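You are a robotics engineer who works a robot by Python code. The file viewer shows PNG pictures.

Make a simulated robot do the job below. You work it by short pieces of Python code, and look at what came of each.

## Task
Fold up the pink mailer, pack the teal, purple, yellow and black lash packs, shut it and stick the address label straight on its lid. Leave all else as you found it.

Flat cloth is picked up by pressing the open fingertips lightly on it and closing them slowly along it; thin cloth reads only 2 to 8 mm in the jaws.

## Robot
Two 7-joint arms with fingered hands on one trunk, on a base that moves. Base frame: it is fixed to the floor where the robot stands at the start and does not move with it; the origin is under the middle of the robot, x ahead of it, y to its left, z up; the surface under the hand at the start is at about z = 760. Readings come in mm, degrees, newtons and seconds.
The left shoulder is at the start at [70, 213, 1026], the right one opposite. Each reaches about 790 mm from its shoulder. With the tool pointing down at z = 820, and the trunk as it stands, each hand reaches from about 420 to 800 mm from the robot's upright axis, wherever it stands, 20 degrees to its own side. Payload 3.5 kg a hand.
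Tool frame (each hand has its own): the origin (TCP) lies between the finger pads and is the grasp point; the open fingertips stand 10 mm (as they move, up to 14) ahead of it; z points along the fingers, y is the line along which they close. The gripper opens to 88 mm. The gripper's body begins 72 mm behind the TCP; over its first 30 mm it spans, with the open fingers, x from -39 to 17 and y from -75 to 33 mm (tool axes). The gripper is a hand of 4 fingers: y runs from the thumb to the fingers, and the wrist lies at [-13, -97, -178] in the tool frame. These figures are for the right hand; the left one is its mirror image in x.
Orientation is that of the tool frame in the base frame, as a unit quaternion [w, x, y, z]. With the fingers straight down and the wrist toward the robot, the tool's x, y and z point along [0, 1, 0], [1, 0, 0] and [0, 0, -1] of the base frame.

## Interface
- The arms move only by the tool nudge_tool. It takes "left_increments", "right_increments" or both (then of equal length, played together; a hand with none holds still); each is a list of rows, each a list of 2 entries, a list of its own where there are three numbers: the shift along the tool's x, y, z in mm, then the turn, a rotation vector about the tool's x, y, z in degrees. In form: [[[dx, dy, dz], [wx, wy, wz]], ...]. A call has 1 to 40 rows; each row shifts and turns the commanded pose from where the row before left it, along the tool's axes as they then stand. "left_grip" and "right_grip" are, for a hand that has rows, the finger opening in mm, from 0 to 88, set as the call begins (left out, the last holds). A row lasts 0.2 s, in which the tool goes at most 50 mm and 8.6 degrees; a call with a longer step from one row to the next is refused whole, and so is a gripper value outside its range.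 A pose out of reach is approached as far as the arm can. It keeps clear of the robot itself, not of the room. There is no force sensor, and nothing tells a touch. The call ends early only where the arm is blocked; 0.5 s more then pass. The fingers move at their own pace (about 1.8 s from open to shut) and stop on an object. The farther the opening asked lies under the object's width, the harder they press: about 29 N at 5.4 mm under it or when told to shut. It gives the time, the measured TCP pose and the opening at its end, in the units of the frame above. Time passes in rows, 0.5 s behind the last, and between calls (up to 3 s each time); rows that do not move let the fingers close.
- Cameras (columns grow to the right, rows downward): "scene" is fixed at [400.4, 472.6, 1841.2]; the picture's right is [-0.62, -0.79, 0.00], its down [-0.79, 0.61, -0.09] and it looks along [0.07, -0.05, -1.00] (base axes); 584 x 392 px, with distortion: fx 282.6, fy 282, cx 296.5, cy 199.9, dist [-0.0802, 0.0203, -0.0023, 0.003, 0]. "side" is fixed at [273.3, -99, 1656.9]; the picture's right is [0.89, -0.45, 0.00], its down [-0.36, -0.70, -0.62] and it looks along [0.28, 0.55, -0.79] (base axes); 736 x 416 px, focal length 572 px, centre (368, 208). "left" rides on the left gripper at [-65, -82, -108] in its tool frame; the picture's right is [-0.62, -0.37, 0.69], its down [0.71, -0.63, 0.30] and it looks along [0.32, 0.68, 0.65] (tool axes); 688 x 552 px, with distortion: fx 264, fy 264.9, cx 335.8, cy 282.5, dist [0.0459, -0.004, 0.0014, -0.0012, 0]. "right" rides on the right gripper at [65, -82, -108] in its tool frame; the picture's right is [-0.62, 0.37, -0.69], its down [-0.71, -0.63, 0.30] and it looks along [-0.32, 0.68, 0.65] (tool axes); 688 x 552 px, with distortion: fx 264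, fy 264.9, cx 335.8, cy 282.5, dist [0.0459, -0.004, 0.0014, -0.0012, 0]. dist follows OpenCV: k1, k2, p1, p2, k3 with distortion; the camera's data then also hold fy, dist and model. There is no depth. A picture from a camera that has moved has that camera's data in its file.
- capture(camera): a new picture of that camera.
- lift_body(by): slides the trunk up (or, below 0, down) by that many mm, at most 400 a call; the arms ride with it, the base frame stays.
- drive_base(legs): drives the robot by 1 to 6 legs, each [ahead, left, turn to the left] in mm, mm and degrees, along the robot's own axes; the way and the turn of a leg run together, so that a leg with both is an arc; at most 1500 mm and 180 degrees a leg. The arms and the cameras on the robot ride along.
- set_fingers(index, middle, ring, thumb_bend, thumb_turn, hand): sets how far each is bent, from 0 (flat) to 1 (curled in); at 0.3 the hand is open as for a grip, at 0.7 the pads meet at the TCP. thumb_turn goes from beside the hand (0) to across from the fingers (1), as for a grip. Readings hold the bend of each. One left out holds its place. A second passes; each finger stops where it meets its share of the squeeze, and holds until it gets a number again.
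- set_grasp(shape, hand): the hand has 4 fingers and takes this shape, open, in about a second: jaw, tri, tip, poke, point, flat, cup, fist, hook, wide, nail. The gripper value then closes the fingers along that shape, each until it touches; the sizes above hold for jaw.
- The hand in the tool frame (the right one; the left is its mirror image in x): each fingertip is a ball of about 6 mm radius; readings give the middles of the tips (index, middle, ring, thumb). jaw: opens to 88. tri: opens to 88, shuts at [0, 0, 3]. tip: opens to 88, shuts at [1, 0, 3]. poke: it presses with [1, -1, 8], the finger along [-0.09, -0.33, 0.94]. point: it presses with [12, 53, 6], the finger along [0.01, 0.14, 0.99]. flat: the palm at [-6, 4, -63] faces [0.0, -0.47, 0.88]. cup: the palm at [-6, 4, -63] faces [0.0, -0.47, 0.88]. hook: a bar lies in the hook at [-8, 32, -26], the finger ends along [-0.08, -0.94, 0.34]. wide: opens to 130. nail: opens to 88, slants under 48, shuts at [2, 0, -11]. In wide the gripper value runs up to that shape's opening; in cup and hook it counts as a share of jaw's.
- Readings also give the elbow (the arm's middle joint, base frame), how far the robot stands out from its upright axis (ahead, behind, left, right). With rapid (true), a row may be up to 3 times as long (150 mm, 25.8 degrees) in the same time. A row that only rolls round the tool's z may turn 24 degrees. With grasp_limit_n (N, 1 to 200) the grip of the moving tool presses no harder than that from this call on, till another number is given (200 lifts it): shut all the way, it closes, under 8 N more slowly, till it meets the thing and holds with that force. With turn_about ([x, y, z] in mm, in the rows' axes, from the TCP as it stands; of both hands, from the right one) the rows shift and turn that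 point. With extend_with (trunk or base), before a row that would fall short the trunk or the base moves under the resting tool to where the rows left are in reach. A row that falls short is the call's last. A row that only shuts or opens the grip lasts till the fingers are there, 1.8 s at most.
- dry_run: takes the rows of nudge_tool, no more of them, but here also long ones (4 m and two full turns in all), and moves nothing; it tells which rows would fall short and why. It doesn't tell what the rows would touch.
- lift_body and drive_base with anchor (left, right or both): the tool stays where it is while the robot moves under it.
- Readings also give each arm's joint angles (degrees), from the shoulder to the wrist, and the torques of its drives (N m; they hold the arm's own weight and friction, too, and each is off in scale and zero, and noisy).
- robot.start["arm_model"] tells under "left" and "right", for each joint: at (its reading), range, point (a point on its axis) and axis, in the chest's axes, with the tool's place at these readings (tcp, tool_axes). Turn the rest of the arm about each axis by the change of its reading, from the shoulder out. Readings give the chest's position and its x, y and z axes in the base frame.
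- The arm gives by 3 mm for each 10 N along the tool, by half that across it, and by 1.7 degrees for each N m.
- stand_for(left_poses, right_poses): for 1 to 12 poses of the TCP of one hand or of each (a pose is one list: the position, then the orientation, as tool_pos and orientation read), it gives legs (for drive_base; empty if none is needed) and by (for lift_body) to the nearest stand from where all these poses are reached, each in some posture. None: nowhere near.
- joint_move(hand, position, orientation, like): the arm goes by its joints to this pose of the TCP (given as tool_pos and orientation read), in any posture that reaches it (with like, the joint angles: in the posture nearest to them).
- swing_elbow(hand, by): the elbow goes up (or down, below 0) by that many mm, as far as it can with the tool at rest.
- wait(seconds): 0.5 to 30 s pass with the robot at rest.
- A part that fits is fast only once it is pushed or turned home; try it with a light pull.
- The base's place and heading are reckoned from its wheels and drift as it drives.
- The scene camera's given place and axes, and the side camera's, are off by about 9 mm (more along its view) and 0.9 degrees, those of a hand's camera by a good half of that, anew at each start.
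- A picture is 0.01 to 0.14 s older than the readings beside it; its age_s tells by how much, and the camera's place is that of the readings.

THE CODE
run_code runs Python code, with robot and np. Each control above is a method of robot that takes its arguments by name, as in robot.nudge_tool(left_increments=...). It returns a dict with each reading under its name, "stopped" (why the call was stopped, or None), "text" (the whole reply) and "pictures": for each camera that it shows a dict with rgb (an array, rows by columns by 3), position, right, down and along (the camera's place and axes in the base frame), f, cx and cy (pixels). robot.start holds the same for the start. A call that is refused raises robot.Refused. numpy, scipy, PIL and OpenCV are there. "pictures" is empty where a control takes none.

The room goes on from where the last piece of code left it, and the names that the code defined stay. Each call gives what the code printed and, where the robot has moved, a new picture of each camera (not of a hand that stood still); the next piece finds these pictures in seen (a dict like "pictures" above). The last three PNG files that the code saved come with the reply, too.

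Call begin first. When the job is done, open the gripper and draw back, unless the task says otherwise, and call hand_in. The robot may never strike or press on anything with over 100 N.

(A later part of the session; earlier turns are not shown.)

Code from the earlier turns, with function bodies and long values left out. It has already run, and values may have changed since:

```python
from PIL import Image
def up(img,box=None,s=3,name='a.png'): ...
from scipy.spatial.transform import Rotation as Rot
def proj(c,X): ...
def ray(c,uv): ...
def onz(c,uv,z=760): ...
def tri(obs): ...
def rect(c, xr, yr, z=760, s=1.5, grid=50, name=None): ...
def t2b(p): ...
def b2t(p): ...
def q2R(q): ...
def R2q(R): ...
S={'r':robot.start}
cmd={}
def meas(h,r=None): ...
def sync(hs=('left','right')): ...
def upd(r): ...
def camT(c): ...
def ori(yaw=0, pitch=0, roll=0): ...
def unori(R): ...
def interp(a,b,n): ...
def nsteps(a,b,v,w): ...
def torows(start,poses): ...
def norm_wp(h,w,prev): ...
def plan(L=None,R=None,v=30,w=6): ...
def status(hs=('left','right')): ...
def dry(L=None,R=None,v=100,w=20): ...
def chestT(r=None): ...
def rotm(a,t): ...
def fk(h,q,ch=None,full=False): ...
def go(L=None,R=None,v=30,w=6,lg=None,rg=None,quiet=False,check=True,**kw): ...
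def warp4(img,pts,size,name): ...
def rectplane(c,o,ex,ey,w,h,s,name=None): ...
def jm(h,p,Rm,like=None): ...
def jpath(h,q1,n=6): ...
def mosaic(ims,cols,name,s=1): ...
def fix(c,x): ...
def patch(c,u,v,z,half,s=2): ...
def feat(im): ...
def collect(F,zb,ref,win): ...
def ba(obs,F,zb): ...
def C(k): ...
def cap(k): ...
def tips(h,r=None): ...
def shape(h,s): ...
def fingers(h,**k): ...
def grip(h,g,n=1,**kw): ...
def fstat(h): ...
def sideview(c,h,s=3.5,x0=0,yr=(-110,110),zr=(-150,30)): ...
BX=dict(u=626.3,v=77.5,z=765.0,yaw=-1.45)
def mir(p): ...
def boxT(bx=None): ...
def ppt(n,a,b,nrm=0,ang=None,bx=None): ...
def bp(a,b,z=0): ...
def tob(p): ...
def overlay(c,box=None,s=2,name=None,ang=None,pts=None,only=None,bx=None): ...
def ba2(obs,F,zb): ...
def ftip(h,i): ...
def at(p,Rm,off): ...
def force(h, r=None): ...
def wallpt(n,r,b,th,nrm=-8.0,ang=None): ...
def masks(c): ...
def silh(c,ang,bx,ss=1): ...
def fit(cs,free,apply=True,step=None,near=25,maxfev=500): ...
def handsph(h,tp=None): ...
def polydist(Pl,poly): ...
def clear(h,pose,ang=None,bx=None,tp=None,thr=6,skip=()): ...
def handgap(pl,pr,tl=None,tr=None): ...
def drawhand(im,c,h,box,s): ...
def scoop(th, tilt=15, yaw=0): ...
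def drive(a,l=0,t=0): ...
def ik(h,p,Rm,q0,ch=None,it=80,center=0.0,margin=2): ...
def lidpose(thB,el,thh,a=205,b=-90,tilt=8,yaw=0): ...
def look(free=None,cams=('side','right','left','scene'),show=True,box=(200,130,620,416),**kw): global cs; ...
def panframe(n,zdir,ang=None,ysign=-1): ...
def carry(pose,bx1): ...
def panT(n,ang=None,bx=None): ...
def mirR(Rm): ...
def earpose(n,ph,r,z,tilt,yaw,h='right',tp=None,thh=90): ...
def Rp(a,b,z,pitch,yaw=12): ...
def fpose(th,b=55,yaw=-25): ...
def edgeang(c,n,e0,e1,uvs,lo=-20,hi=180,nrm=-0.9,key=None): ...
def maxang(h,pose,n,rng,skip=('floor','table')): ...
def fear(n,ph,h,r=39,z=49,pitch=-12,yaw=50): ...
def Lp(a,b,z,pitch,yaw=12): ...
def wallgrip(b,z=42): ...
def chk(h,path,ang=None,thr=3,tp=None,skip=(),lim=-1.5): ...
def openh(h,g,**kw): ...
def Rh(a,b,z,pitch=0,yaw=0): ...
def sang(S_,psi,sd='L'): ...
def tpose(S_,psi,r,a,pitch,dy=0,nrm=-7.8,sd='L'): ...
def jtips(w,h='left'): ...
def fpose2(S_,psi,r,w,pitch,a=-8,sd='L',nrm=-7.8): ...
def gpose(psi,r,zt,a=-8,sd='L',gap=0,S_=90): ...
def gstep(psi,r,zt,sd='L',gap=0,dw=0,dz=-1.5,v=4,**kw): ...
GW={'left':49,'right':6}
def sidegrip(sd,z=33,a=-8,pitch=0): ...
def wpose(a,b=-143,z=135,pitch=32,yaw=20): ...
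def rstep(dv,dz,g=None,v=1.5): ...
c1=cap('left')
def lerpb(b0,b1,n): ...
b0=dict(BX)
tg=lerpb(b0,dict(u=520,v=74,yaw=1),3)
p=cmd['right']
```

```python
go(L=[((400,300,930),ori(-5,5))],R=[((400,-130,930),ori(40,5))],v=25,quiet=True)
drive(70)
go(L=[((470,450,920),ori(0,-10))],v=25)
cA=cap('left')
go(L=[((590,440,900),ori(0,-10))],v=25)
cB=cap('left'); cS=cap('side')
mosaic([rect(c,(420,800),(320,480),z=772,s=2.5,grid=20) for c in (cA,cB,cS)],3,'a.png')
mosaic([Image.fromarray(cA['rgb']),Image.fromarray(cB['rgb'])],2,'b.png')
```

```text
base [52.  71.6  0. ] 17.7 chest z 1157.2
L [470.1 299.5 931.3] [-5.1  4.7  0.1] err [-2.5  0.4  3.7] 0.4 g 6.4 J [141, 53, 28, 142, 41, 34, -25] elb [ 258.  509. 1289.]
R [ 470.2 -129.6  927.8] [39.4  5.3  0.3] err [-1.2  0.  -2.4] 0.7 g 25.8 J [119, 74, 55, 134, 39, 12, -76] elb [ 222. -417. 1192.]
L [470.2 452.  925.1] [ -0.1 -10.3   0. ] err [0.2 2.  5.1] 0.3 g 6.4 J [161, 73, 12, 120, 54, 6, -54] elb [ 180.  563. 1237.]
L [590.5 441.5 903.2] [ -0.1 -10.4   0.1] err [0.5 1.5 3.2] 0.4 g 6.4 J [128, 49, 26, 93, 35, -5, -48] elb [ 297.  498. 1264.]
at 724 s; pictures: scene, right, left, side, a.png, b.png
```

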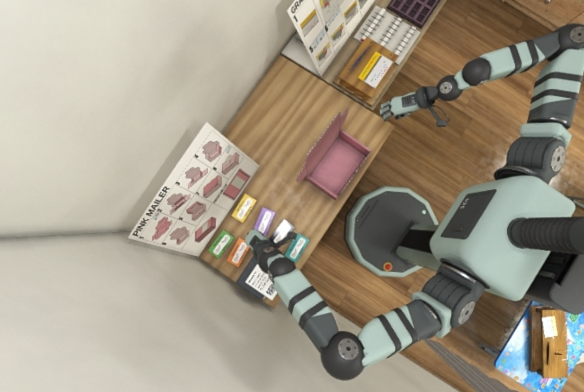

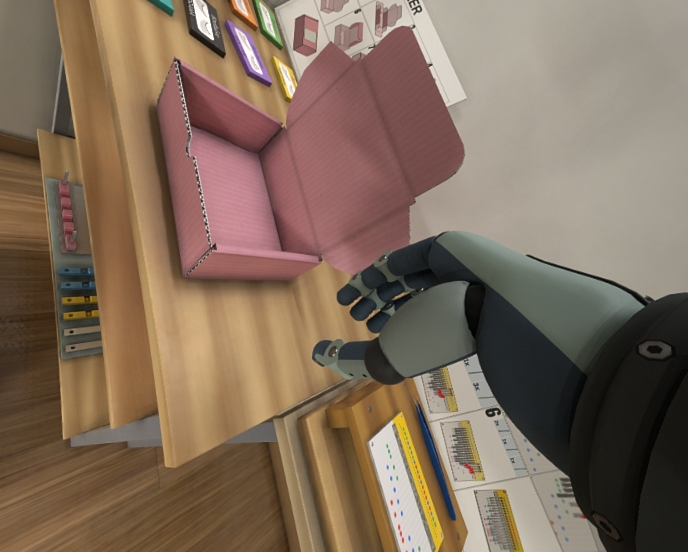

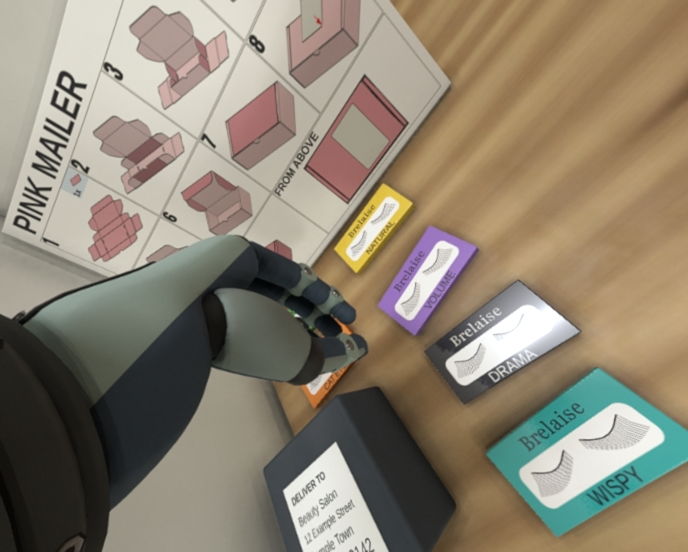

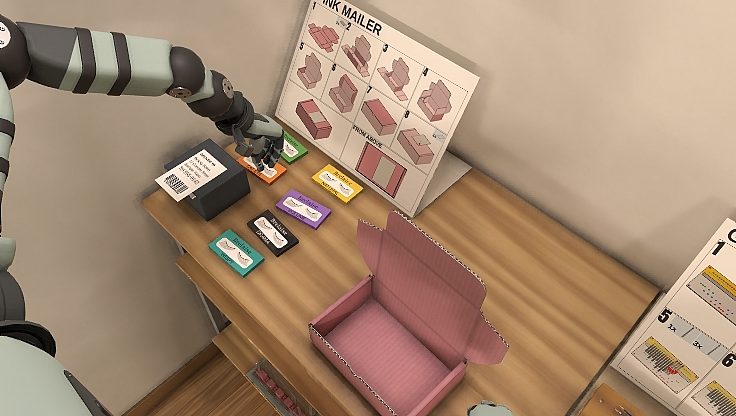

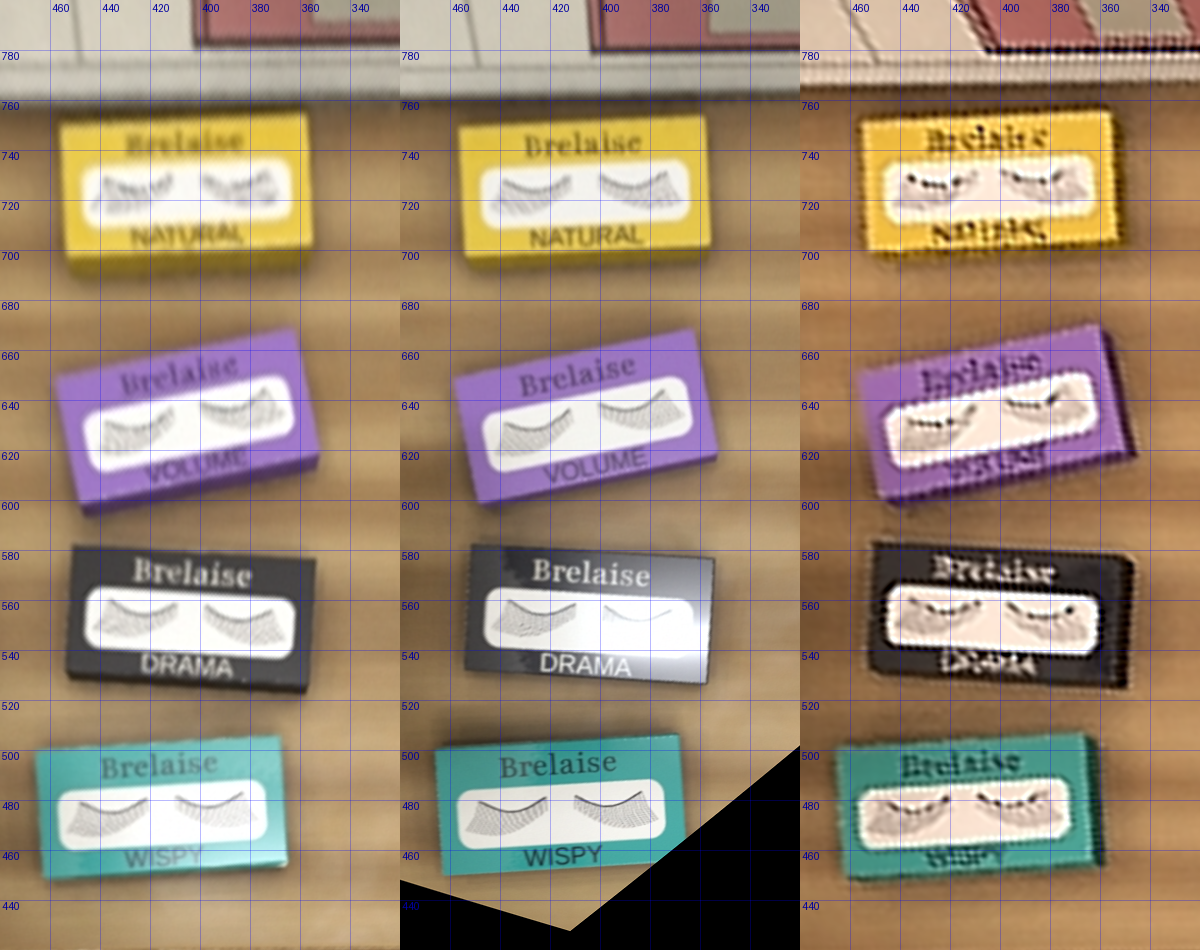

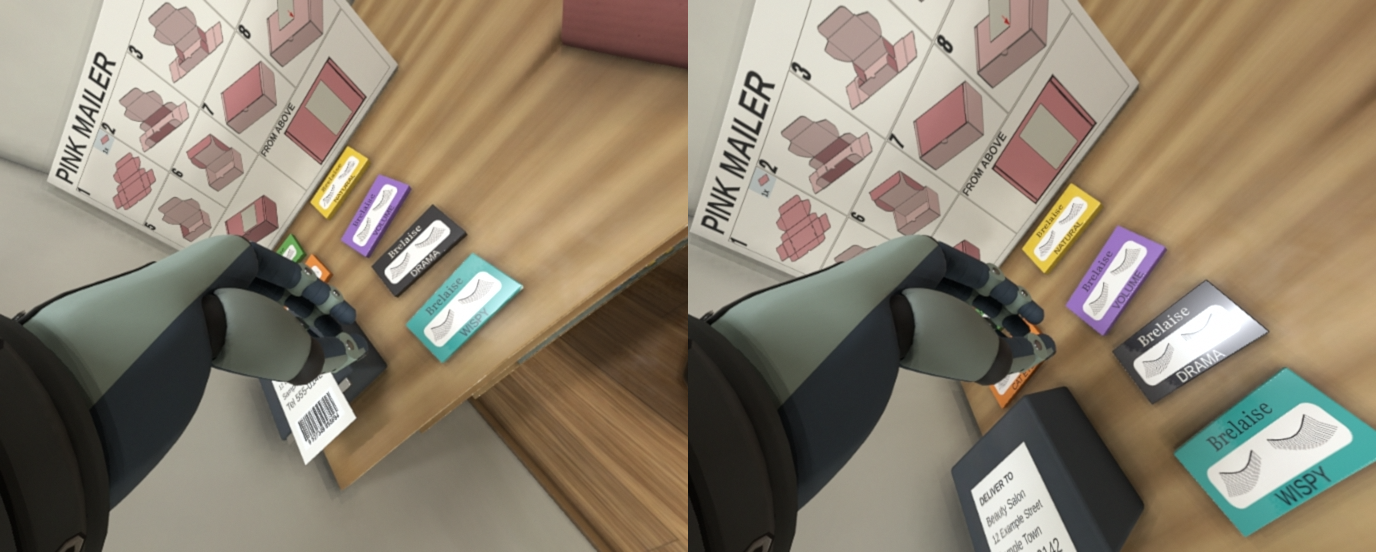

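```python
PK={'teal':(478,415.7,3.3),'purple':(633.1,405.4,11.4),'yellow':(725.6,406.1,2.6),'black':(554.6,404.3,-3)}
def pickpose(n,z=768,pitch=0):
    u,v,y=PK[n]; return at((u,v,z),ori(y,pitch),np.array([4,0,3.3]))
def placepose(b,z,a=6): return at(bp(a,b,z),ori(BX['yaw']-90,0),np.array([4,0,3.3]))
for n in PK: 
    print(n); d=robot.dry_run(left_increments=torows(cmd['left'],plan([pickpose(n,860),pickpose(n),pickpose(n,880),placepose(-33,110),placepose(-33,7)],None,100,20)['left'])); print(d['text'][:200].split('\n')[0])
for b in (-33,42): print(b,clear('left',placepose(b,7),tp=jtips(60),thr=10))
print(clear('left',pickpose('yellow'),tp=jtips(60),thr=10,skip=('packs',)))
openh('left',62); fstat('left')
go(L=[pickpose('teal',860)],v=25,quiet=True)
go(L=[pickpose('teal',790)],v=15)
c=cap('left'); u,v,y=PK['teal']
def packpts(n,z=772): 
    u,v,y=PK[n]; Rm=Rot.from_euler('z',y,degrees=True).as_matrix(); return [np.array([u,v,z])+Rm@[sa*26,sb*48.5,0] for sa in(-1,1) for sb in(-1,1)]
overlay(c,None,1.5,'a.png',only=[],pts=packpts('teal')+packpts('black')+list(tips('left')))
print(tips('left').round(1))
```

```text
teal
every row is in reach
purple
every row is in reach
yellow
every row is in reach
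black
every row is in reach
-33 {'indextip/floor': 1, 'index/floor': 10, 'middletip/floor': 1, 'middle/floor': 9, 'ringtip/floor': 4, 'thumbtip/floor': 2, 'index/FR': 6, 'index/BR': 9, 'middle/BR': 4, 'ring/BR': 3, 'ring/IR': 9, 'indextip/table': 3, 'middletip/table': 3, 'ringtip/table': 6, 'thumbtip/table': 4}
42 {'indextip/floor': 1, 'index/floor': 10, 'middletip/floor': 1, 'middle/floor': 9, 'ringtip/floor': 4, 'thumbtip/floor': 2, 'thumb/FL': 9, 'thumb/BL': 5, 'thumbtip/BL': 10, 'indextip/table': 3, 'middletip/table': 3, 'ringtip/table': 6, 'thumbtip/table': 4}
{'indextip/table': 1, 'index/table': 9, 'middletip/table': 1, 'middle/table': 9, 'ringtip/table': 4, 'thumbtip/table': 2, 'index/board': 10, 'indextip/board': 9, 'middletip/board': 9, 'ring/board': 8}
left jaw 63.6 [0.42, 0.42, 0.42, 0.4, 0.99] [[-5.0, 35.7, 3.3], [8.5, 36.7, 3.5], [23.6, 36.5, -0.5], [-0.1, -38.6, 3.0]]
L [475.6 411.5 798.6] [ 2.9 -0.4  0.2] err [-2.6 -0.2  5.3] 0.6 g 63.6 J [122, 69, 17, 121, 15, 34, -59] elb [ 233.  554. 1194.]
[[511.5 408.3 795. ]
 [511.8 421.8 794.9]
 [510.9 436.9 798.9]
 [437.1 409.4 795.9]]
at 729 s; pictures: scene, left, side, a.png
```

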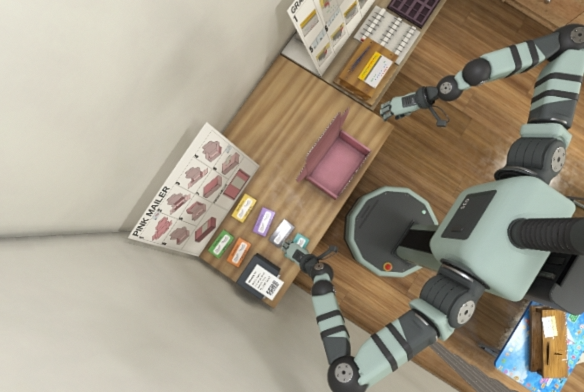

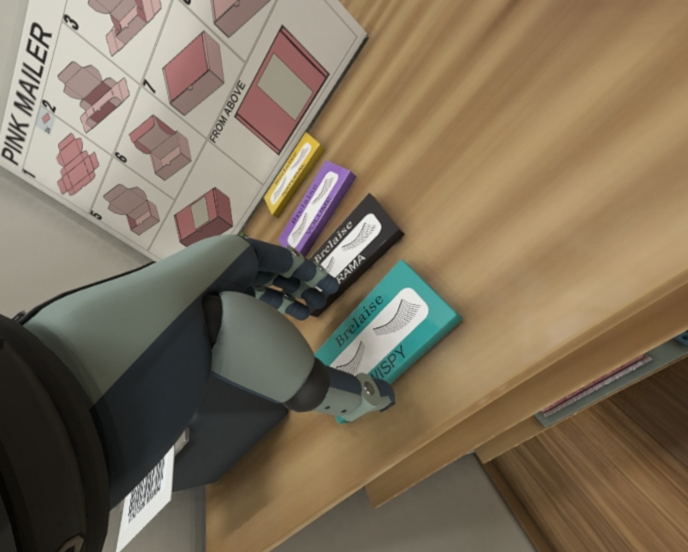

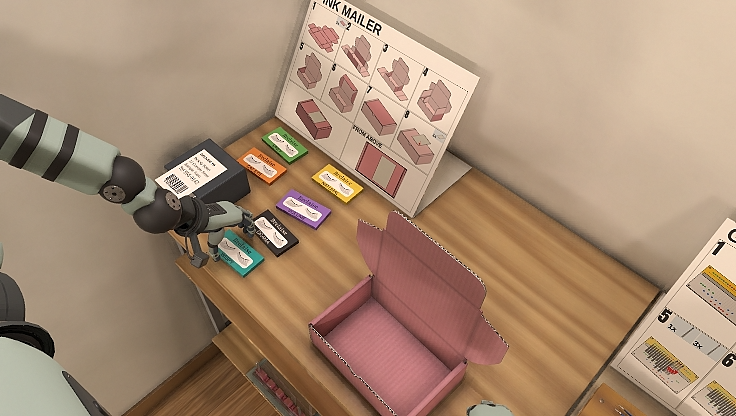

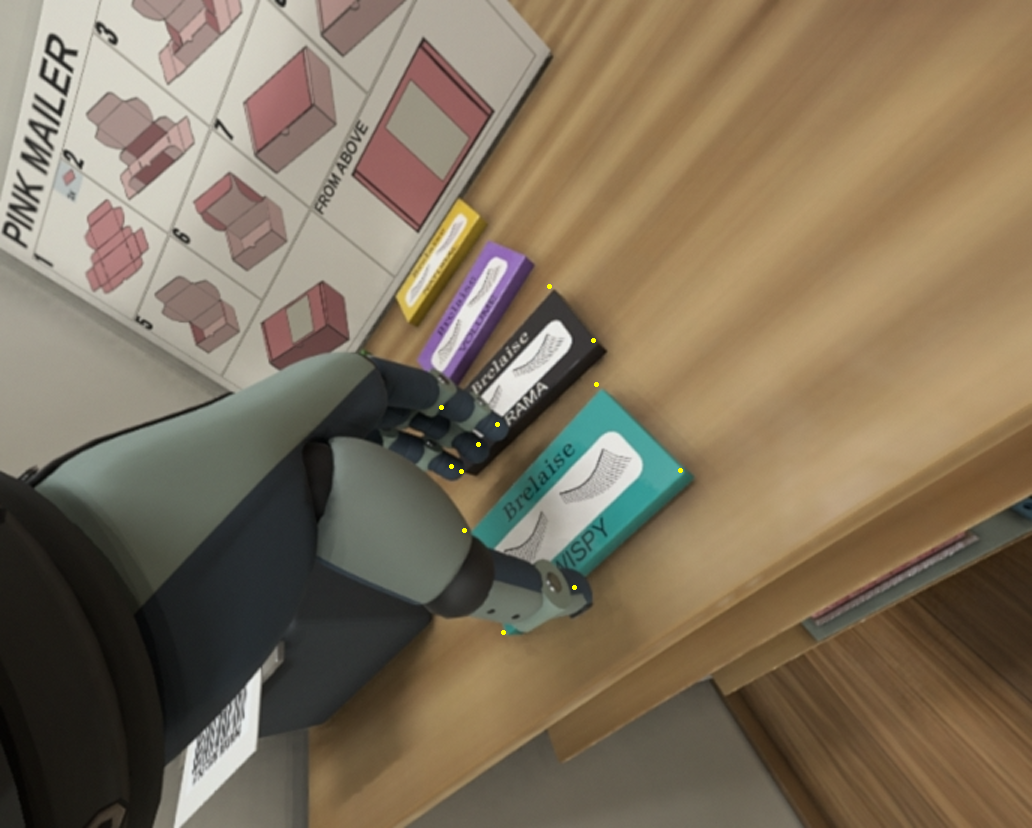

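```python
def off(p,d): return (p[0]+np.array(d,float),p[1])
def touchdown(h,pose,z0,zs,stop=1.2):
    # step down; returns commanded pose at first stall
    key='L' if h=='left' else 'R'; prev=None
    for z in zs:
        go(quiet=True,v=4,**{key:[off(pose,[0,0,z])]}); upd(robot.wait(seconds=.5)); m=meas(h)[0]; e=m-cmd[h][0]
        print('  dz',z,'meas',m.round(1),'err',e.round(1),'tq',force(h)[[0,3]].round(1),'tipz',tips(h)[:,2].round(1))
        if prev is not None and e[2]-prev>stop: return z
        prev=e[2] if prev is None else min(prev,e[2])
    return None
pp=off(pickpose('teal'),[3,0,0])
go(L=[off(pp,[0,0,6])],v=8)
zt=touchdown('left',pp,0,[2,0,-2,-4,-6,-8,-10],stop=1.8)
c=cap('left'); overlay(c,(200,150,550,500),2.5,'a.png',only=[],pts=packpts('teal')+packpts('black')+list(tips('left')))
```

```text
L [479.5 412.4 782.6] [ 2.9 -0.4  0.2] err [-1.7  0.7  5.3] 0.6 g 63.6 J [116, 66, 18, 118, 10, 34, -59] elb [ 249.  551. 1189.]
  dz 2 meas [479.  412.3 778.2] err [-2.2  0.6  4.9] tq [11.7 -0.3] tipz [774.6 774.5 778.5 775.5]
  dz 0 meas [480.2 412.9 775.6] err [-1.1  1.2  4.3] tq [11.4 -0.2] tipz [772.  771.9 775.9 772.9]
  dz -2 meas [478.2 413.7 773.3] err [-3.  2.  4.] tq [11.5 -0.2] tipz [769.7 769.6 773.6 770.6]
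  dz -4 meas [479.8 413.7 772.8] err [-1.4  2.   5.5] tq [11.9 -0. ] tipz [769.2 769.1 773.1 770.1]
  dz -6 meas [479.5 411.5 770.9] err [-1.7 -0.2  5.6] tq [11.4 -0.1] tipz [767.3 767.2 771.2 768.2]
  dz -8 meas [479.7 413.4 768.7] err [-1.5  1.7  5.4] tq [10.   0.3] tipz [765.4 765.3 769.2 765.7]
  dz -10 meas [480.1 413.2 769.4] err [-1.1  1.5  8.1] tq [7.4 0.1] tipz [766.3 766.8 770.2 766.7]
at 737 s; pictures: scene, left, side, a.png
```

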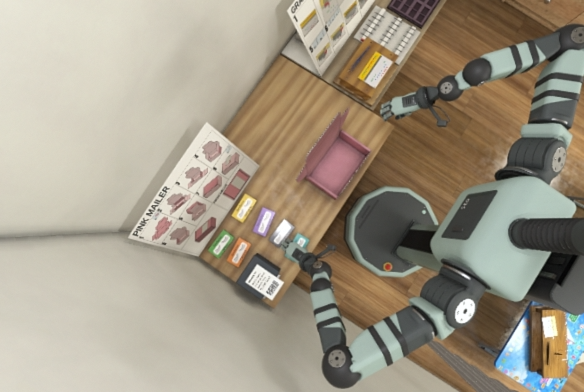

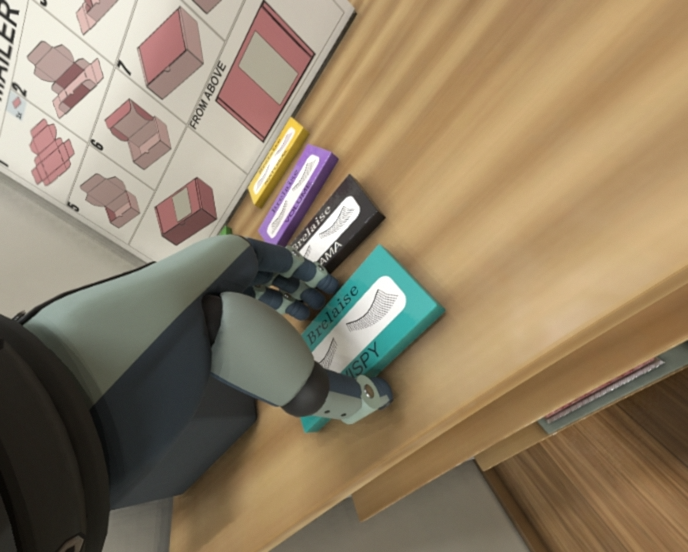

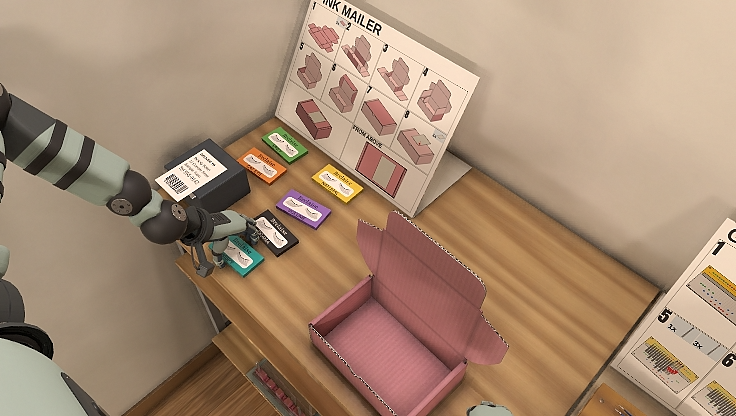

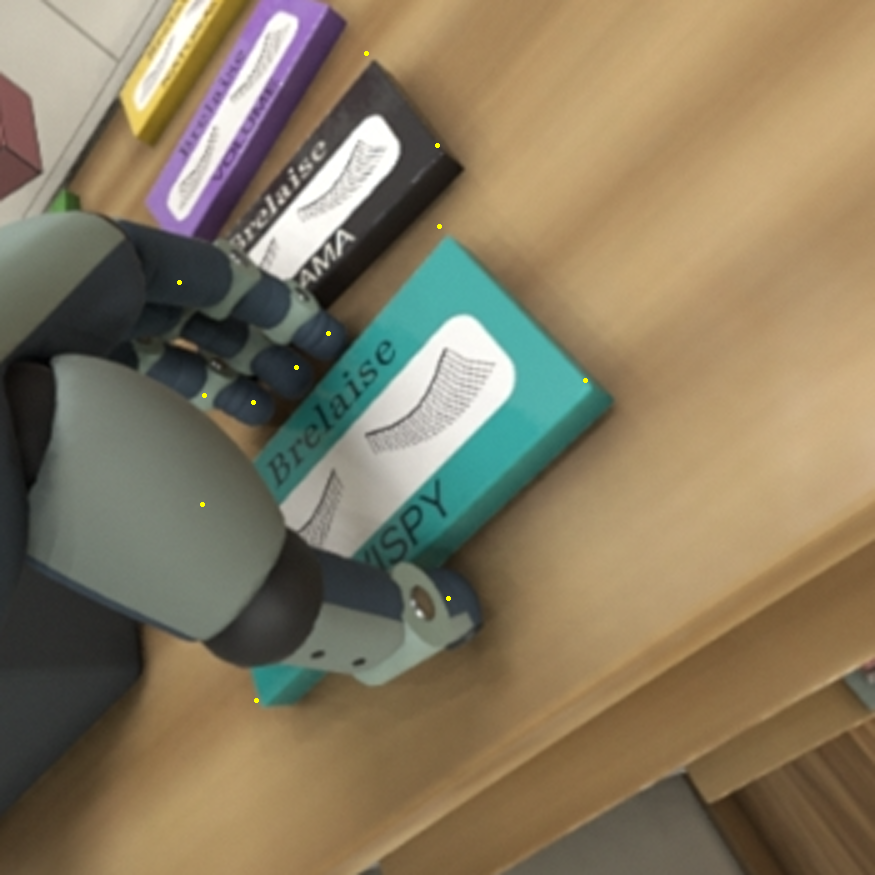

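```python
go(L=[off(pp,[0,0,-6.5])],v=4,quiet=True)
grip('left',30,1,grasp_limit_n=8); upd(robot.wait(seconds=.5)); fstat('left'); status(['left'])
c0=cap('left')
p=cmd['left']; go(L=[off(p,[0,0,25])],v=6,quiet=True); go(L=[off(p,[0,0,115])],v=20)
fstat('left'); c=cap('left')
mosaic([overlay(k,(200,150,550,500),2.2,only=[]) for k in (c0,c)],2,'a.png')
```

```text
left jaw 47.5 [0.48, 0.48, 0.49, 0.49, 1.0] [[-5.1, 30.2, 4.3], [8.9, 30.0, 3.3], [22.6, 30.1, 0.8], [-0.2, -29.9, 2.7]]
L [478.6 413.7 770.7] [ 2.9 -0.4  0.2] err [-2.6  2.   5.9] 0.6 g 47.5 J [114, 66, 18, 117, 8, 34, -60] elb [ 252.  548. 1182.]
L [477.7 412.8 884.6] [ 2.9 -0.4 -0. ] err [-3.5  1.1  4.8] 0.6 g 46.6 J [150, 73, 12, 128, 40, 26, -49] elb [ 192.  565. 1217.]
left jaw 46.6 [0.48, 0.48, 0.49, 0.5, 1.0] [[-5.1, 30.2, 4.3], [8.9, 30.0, 3.3], [22.6, 30.1, 0.8], [0.3, -30.4, 2.2]]
at 743 s; pictures: scene, left, side, a.png
```

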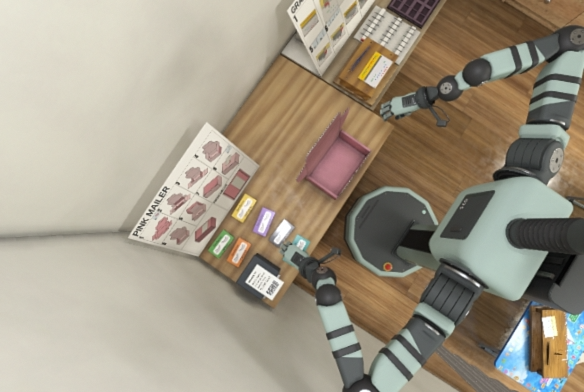

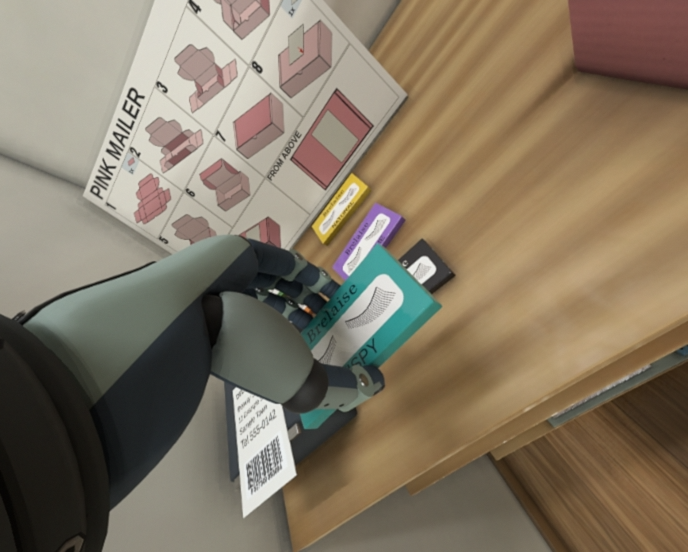

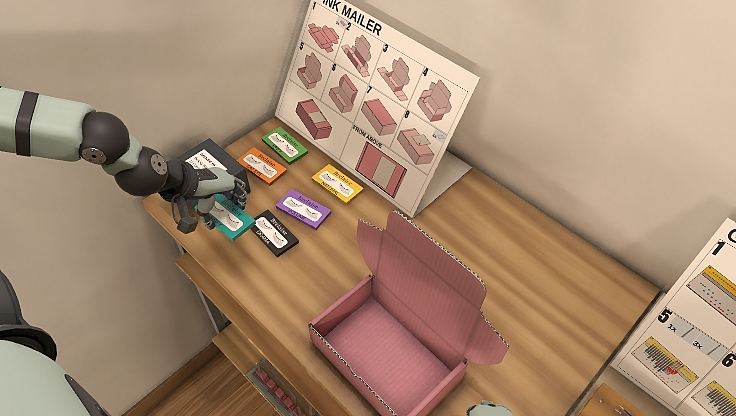

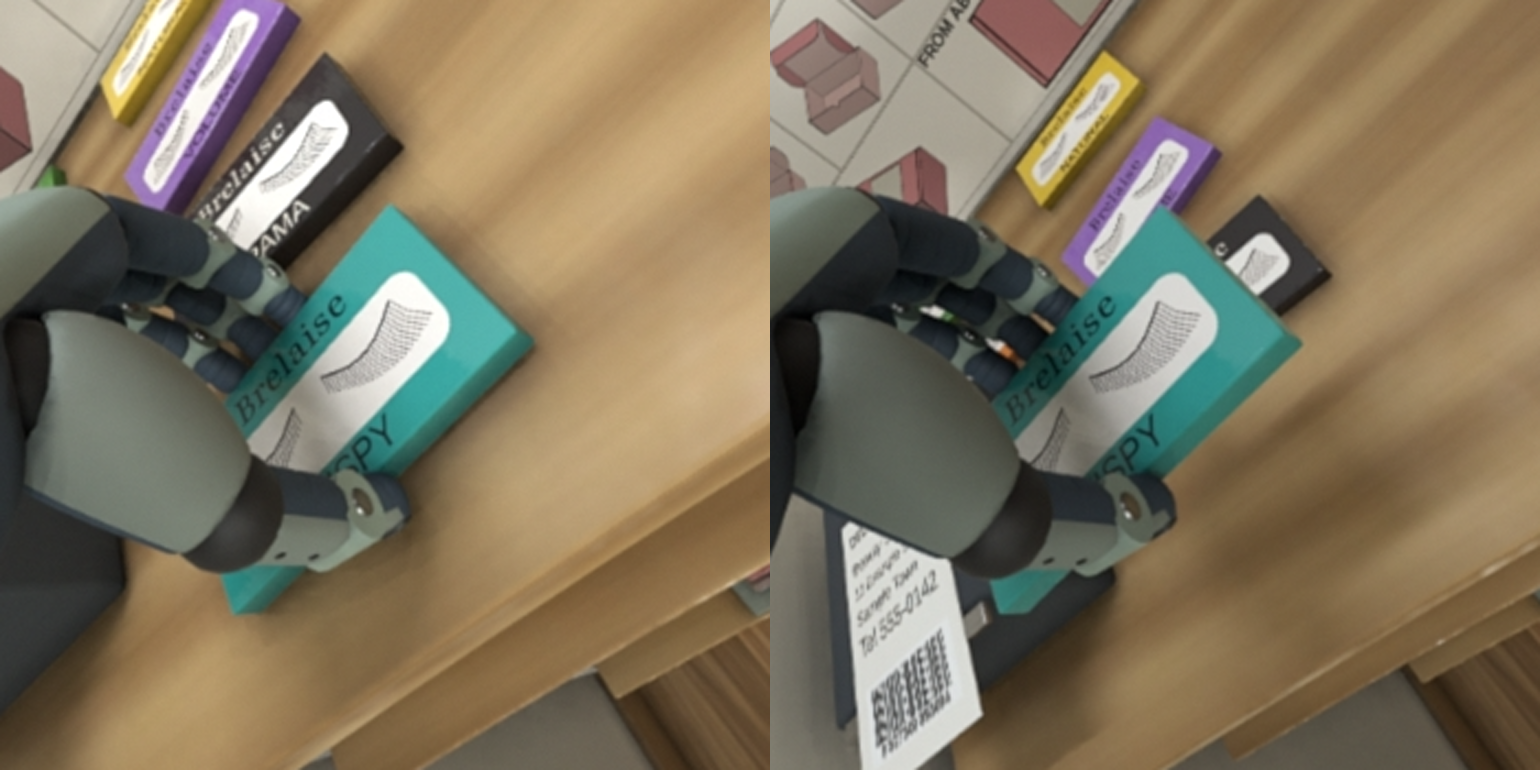

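```python
def carry_in(b,z):
    pa=[((500,290,885),ori(-45,0)),placepose(b,115),placepose(b,z+25)]
    chk('left',pa,thr=3)
    go(L=pa[:2],v=22,w=6,quiet=True)
    look(['u','v','yaw'],show=False)
    go(L=[placepose(b,z+25)],v=14)
carry_in(-33,7)
look()
```

```text
chk left {}
fit {'u': 524.9, 'v': 73.6, 'yaw': -1.6}
L [522.9  42.3 801.4] [-91.9   0.1  -0.5] err [-3.1  1.8  3.1] 0.6 g 46.8 J [101, 9, 40, 85, 4, -20, -92] elb [ 414.  312. 1188.]
at 749 s; pictures: scene, left, side, a.png, b.png
```

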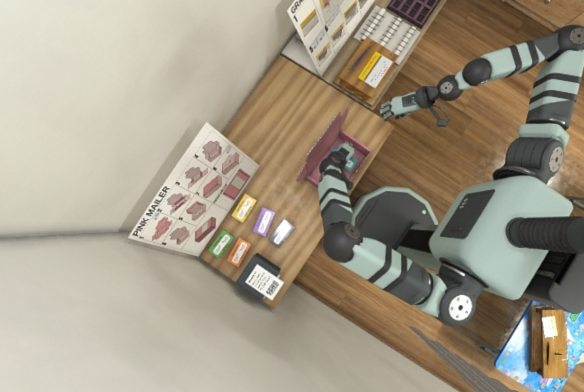

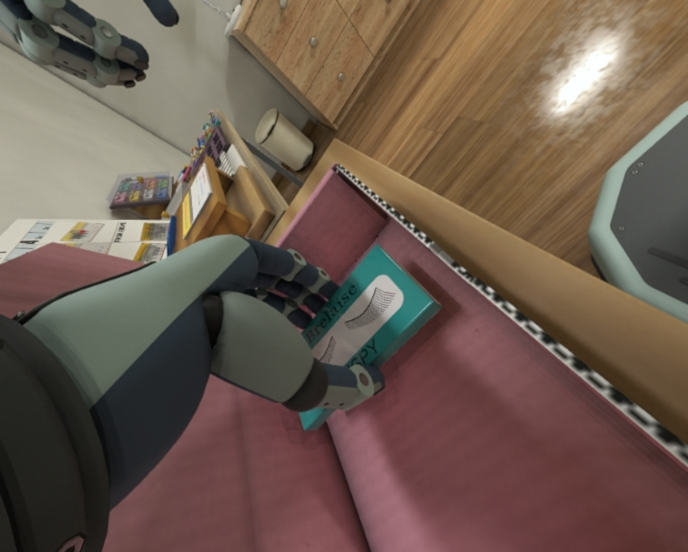

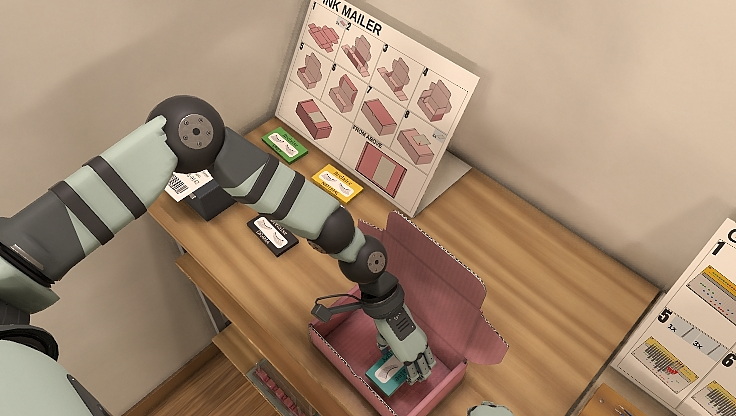

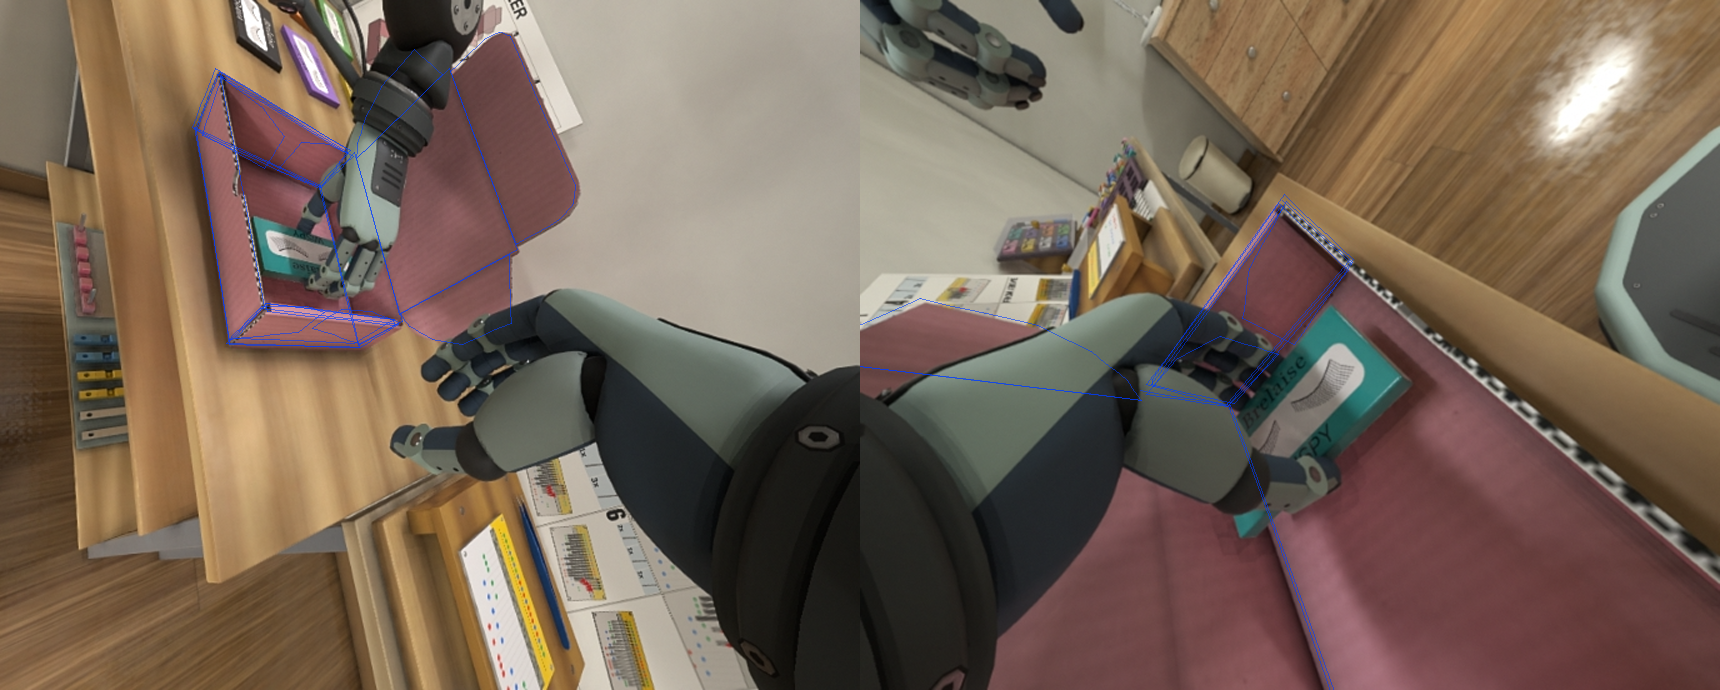

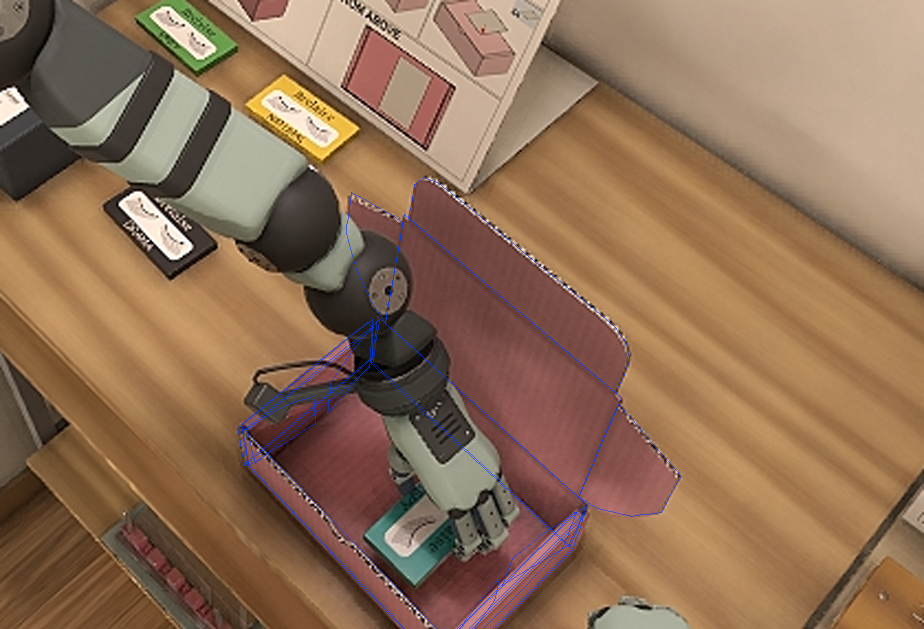

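```python
def setdown(b,z):
    pq=off(placepose(b,z),[3,-1,0])
    go(L=[off(pq,[0,0,4])],v=7,quiet=True)
    zt=touchdown('left',pq,0,[0,-2,-4,-6,-8],stop=2.0)
    if zt is not None: go(L=[off(pq,[0,0,zt+2])],v=4,quiet=True)
    openh('left',60)
    go(L=[off(pq,[0,0,25])],v=8,quiet=True); go(L=[placepose(b,115)],v=20,quiet=True)
setdown(-33,7)
look()
go(L=[((510,300,885),ori(-45,0)),pickpose('purple',860)],v=25,w=7,quiet=True)
go(L=[pickpose('purple',785)],v=15)
c=cap('left'); overlay(c,(200,150,550,500),2.5,'c.png',only=[],pts=packpts('purple',770)+packpts('black',770)+list(tips('left'))); print(tips('left').round(1))
```

```text
dz 0 meas [524.7  41.2 778.6] err [-4.3  1.7  5.3] tq [20.3 -1.5] tipz [775.4 775.2 778.  776.1]
  dz -2 meas [524.7  40.2 775.6] err [-4.3  0.7  4.3] tq [20.3 -1.4] tipz [771.8 772.2 775.  771.9]
  dz -4 meas [526.   40.1 773.8] err [-3.   0.6  4.5] tq [20.6 -1.5] tipz [770.  770.4 773.2 770.1]
  dz -6 meas [526.9  42.  773.2] err [-2.1  2.5  5.9] tq [18.8 -1.1] tipz [769.4 769.9 772.6 770.7]
  dz -8 meas [526.9  41.7 773.1] err [-2.1  2.2  7.8] tq [16.8 -1. ] tipz [769.  769.8 772.6 770.5]
L [633.6 401.8 792. ] [11.3 -0.3  0.1] err [-0.3  0.3  3.7] 0.3 g 61.7 J [105, 41, 32, 87, 22, 18, -33] elb [ 353.  464. 1188.]
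[[670.4 403.7 788.9]
 [667.  417.6 788. ]
 [664.1 431.5 792. ]
 [597.  394.7 789.7]]
at 767 s; pictures: scene, left, side, a.png, b.png, c.png
```

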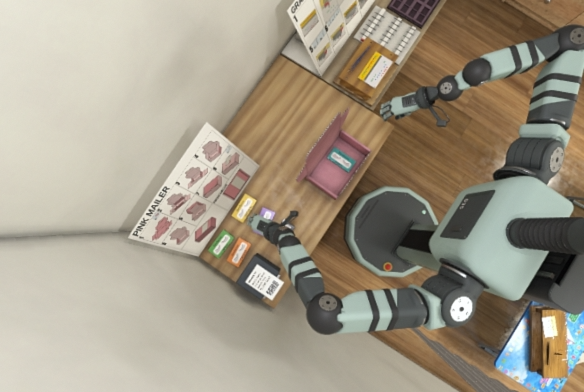

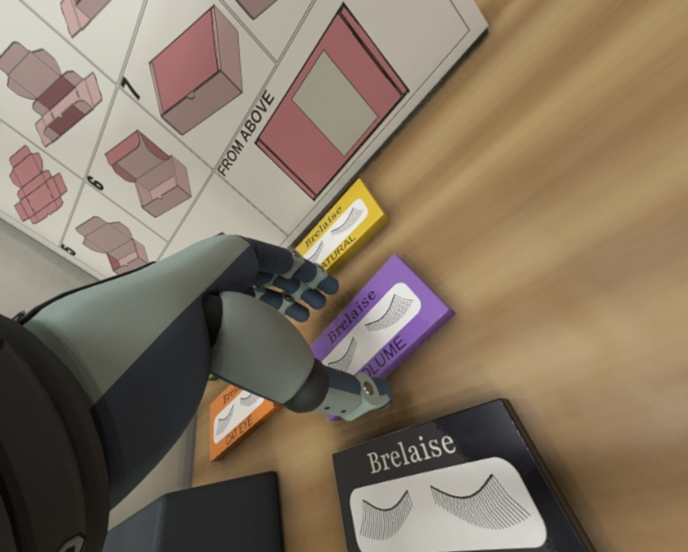

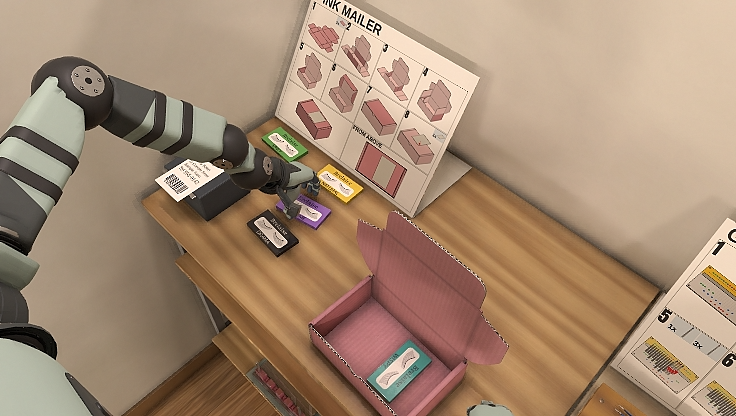

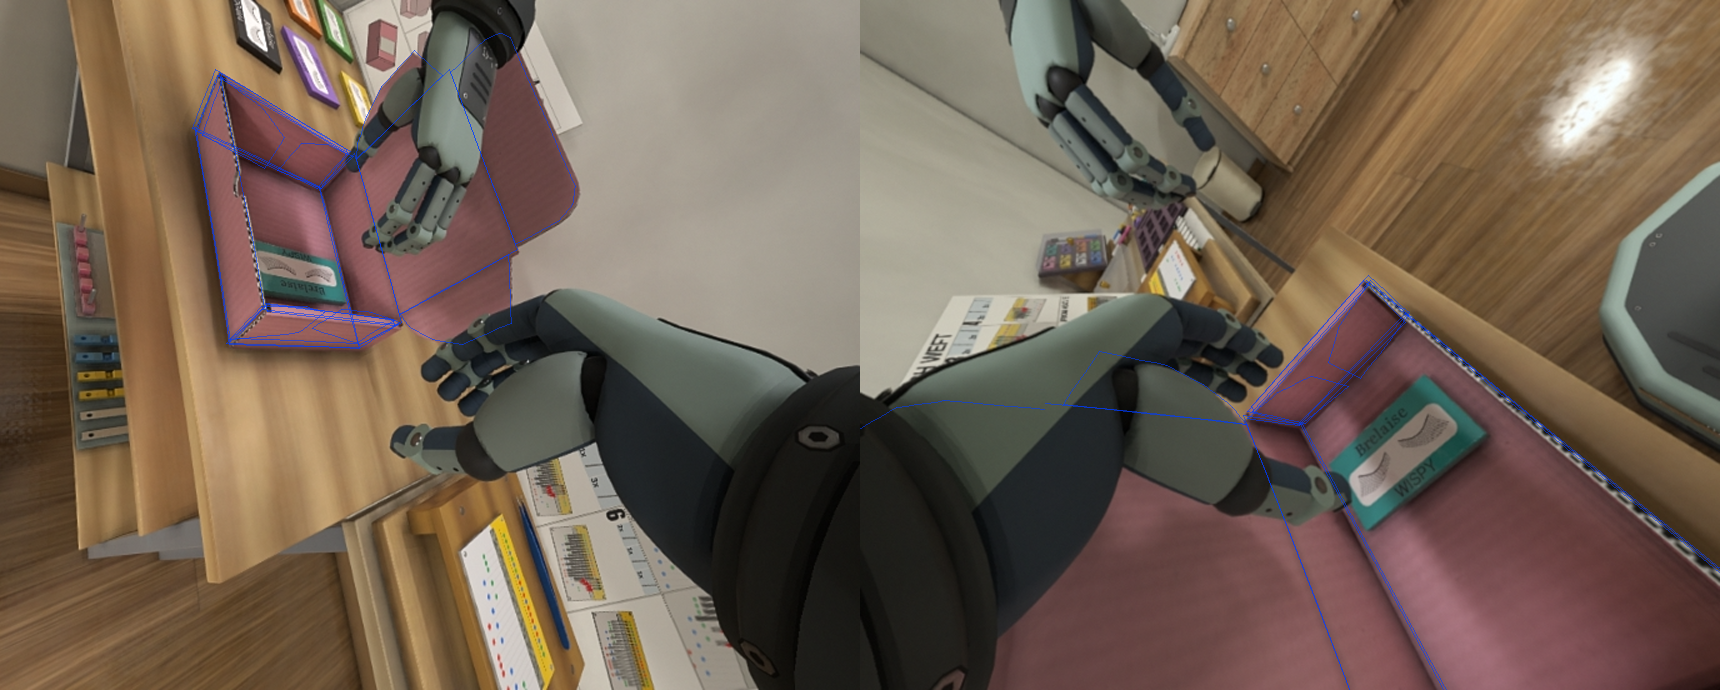

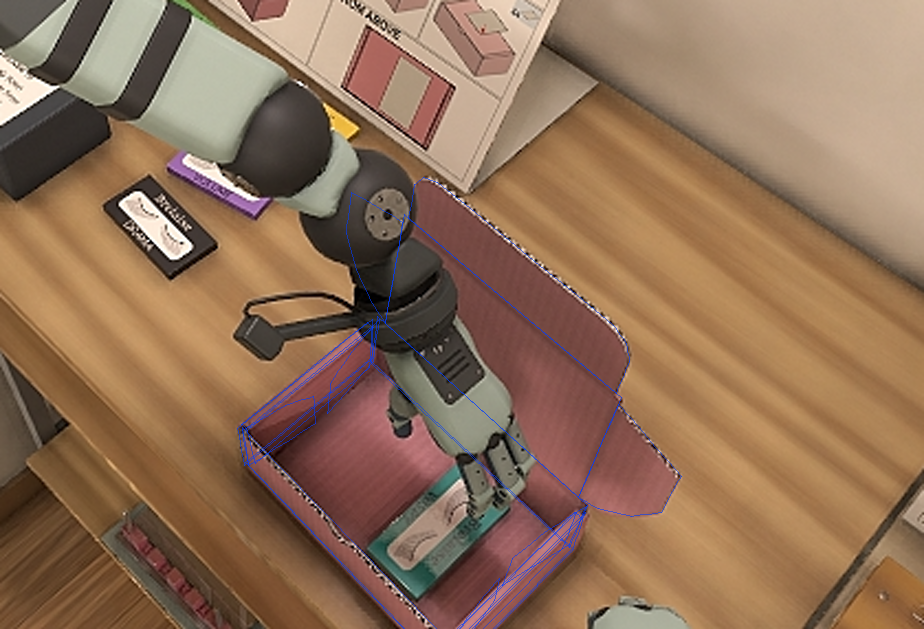

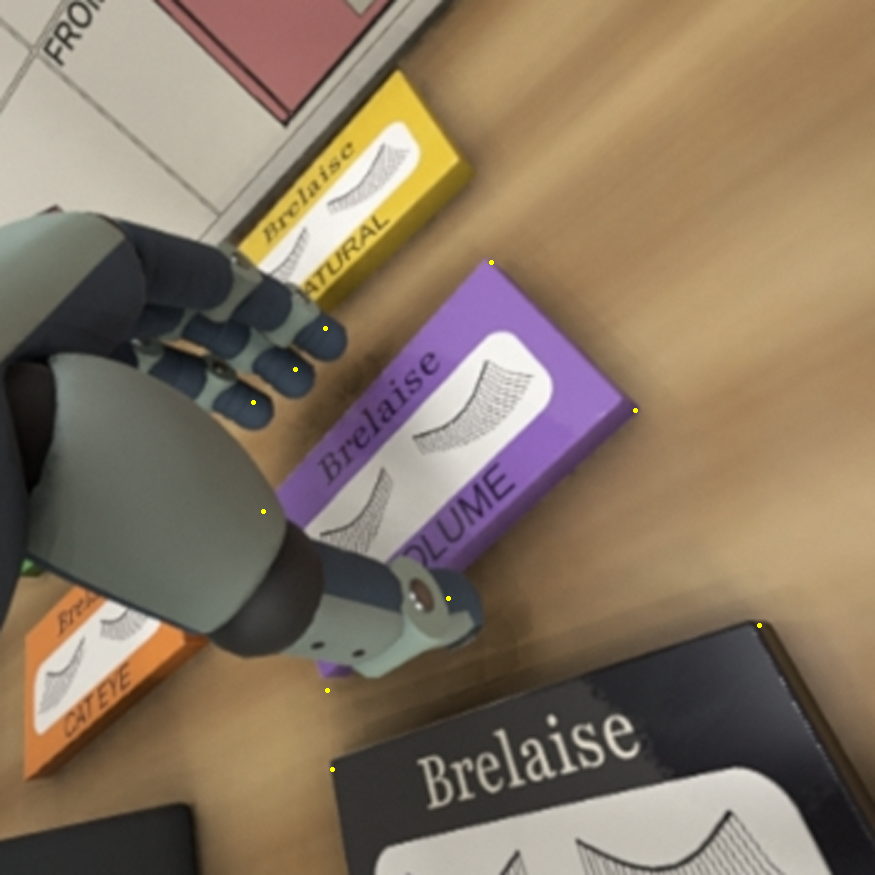

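```python
def pick(n,du=1.5):
    pp=off(pickpose(n),[du,0,0])
    go(L=[off(pp,[0,0,3])],v=6,quiet=True)
    zt=touchdown('left',pp,0,[0,-2,-4,-6,-8],stop=1.8)
    zt=-8 if zt is None else zt
    go(L=[off(pp,[0,0,zt+2.5])],v=4,quiet=True)
    grip('left',30,1,grasp_limit_n=8); upd(robot.wait(seconds=.5)); fstat('left')
    w=S['r']['left_grip_width']
    if not 42<w<55: raise RuntimeError('bad grip')
    p=cmd['left']; go(L=[off(p,[-2,0,25])],v=6,quiet=True); go(L=[off(p,[-25,0,115])],v=20,quiet=True); fstat('left')
    if not 42<S['r']['left_grip_width']<55: raise RuntimeError('lost')
pick('purple')
c=cap('left'); overlay(c,(200,150,550,500),2,'c.png',only=[])
carry_in(40,7)
look()
```

```text
dz 0 meas [632.7 402.4 775. ] err [-2.7  0.9  3.7] tq [19.  -1.8] tipz [771.9 771.  775.  772.7]
  dz -2 meas [633.3 400.6 772.4] err [-2.1 -0.9  3.1] tq [18.6 -1.7] tipz [769.3 768.4 772.4 770.1]
  dz -4 meas [633.5 402.6 772.1] err [-1.9  1.1  4.8] tq [18.7 -1.9] tipz [769.  768.1 772.1 769.8]
  dz -6 meas [634.  403.1 769.1] err [-1.4  1.7  3.8] tq [16.8 -1.4] tipz [766.2 765.3 769.3 766.6]
  dz -8 meas [634.4 403.1 768.8] err [-1.   1.6  5.5] tq [15.5 -1.2] tipz [766.  765.1 769.1 766.2]
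left jaw 46.5 [0.49, 0.49, 0.5, 0.48, 1.0] [[-5.1, 28.7, 4.0], [8.6, 29.0, 2.4], [22.5, 28.5, -0.1], [-0.2, -30.0, 3.8]]
left jaw 46.2 [0.49, 0.49, 0.5, 0.48, 1.0] [[-5.1, 28.7, 4.0], [8.6, 29.0, 2.4], [22.5, 28.5, -0.1], [-0.2, -30.0, 3.8]]
chk left {}
fit {'u': 525.1, 'v': 73.5, 'yaw': -1.9}
L [525.7 114.3 802.8] [-92.1  -0.4  -0.4] err [-2.7  0.8  4.5] 0.6 g 46.1 J [103, 19, 37, 90, 4, -23, -100] elb [ 407.  365. 1196.]
at 785 s; pictures: scene, left, side, c.png, a.png, b.png
```

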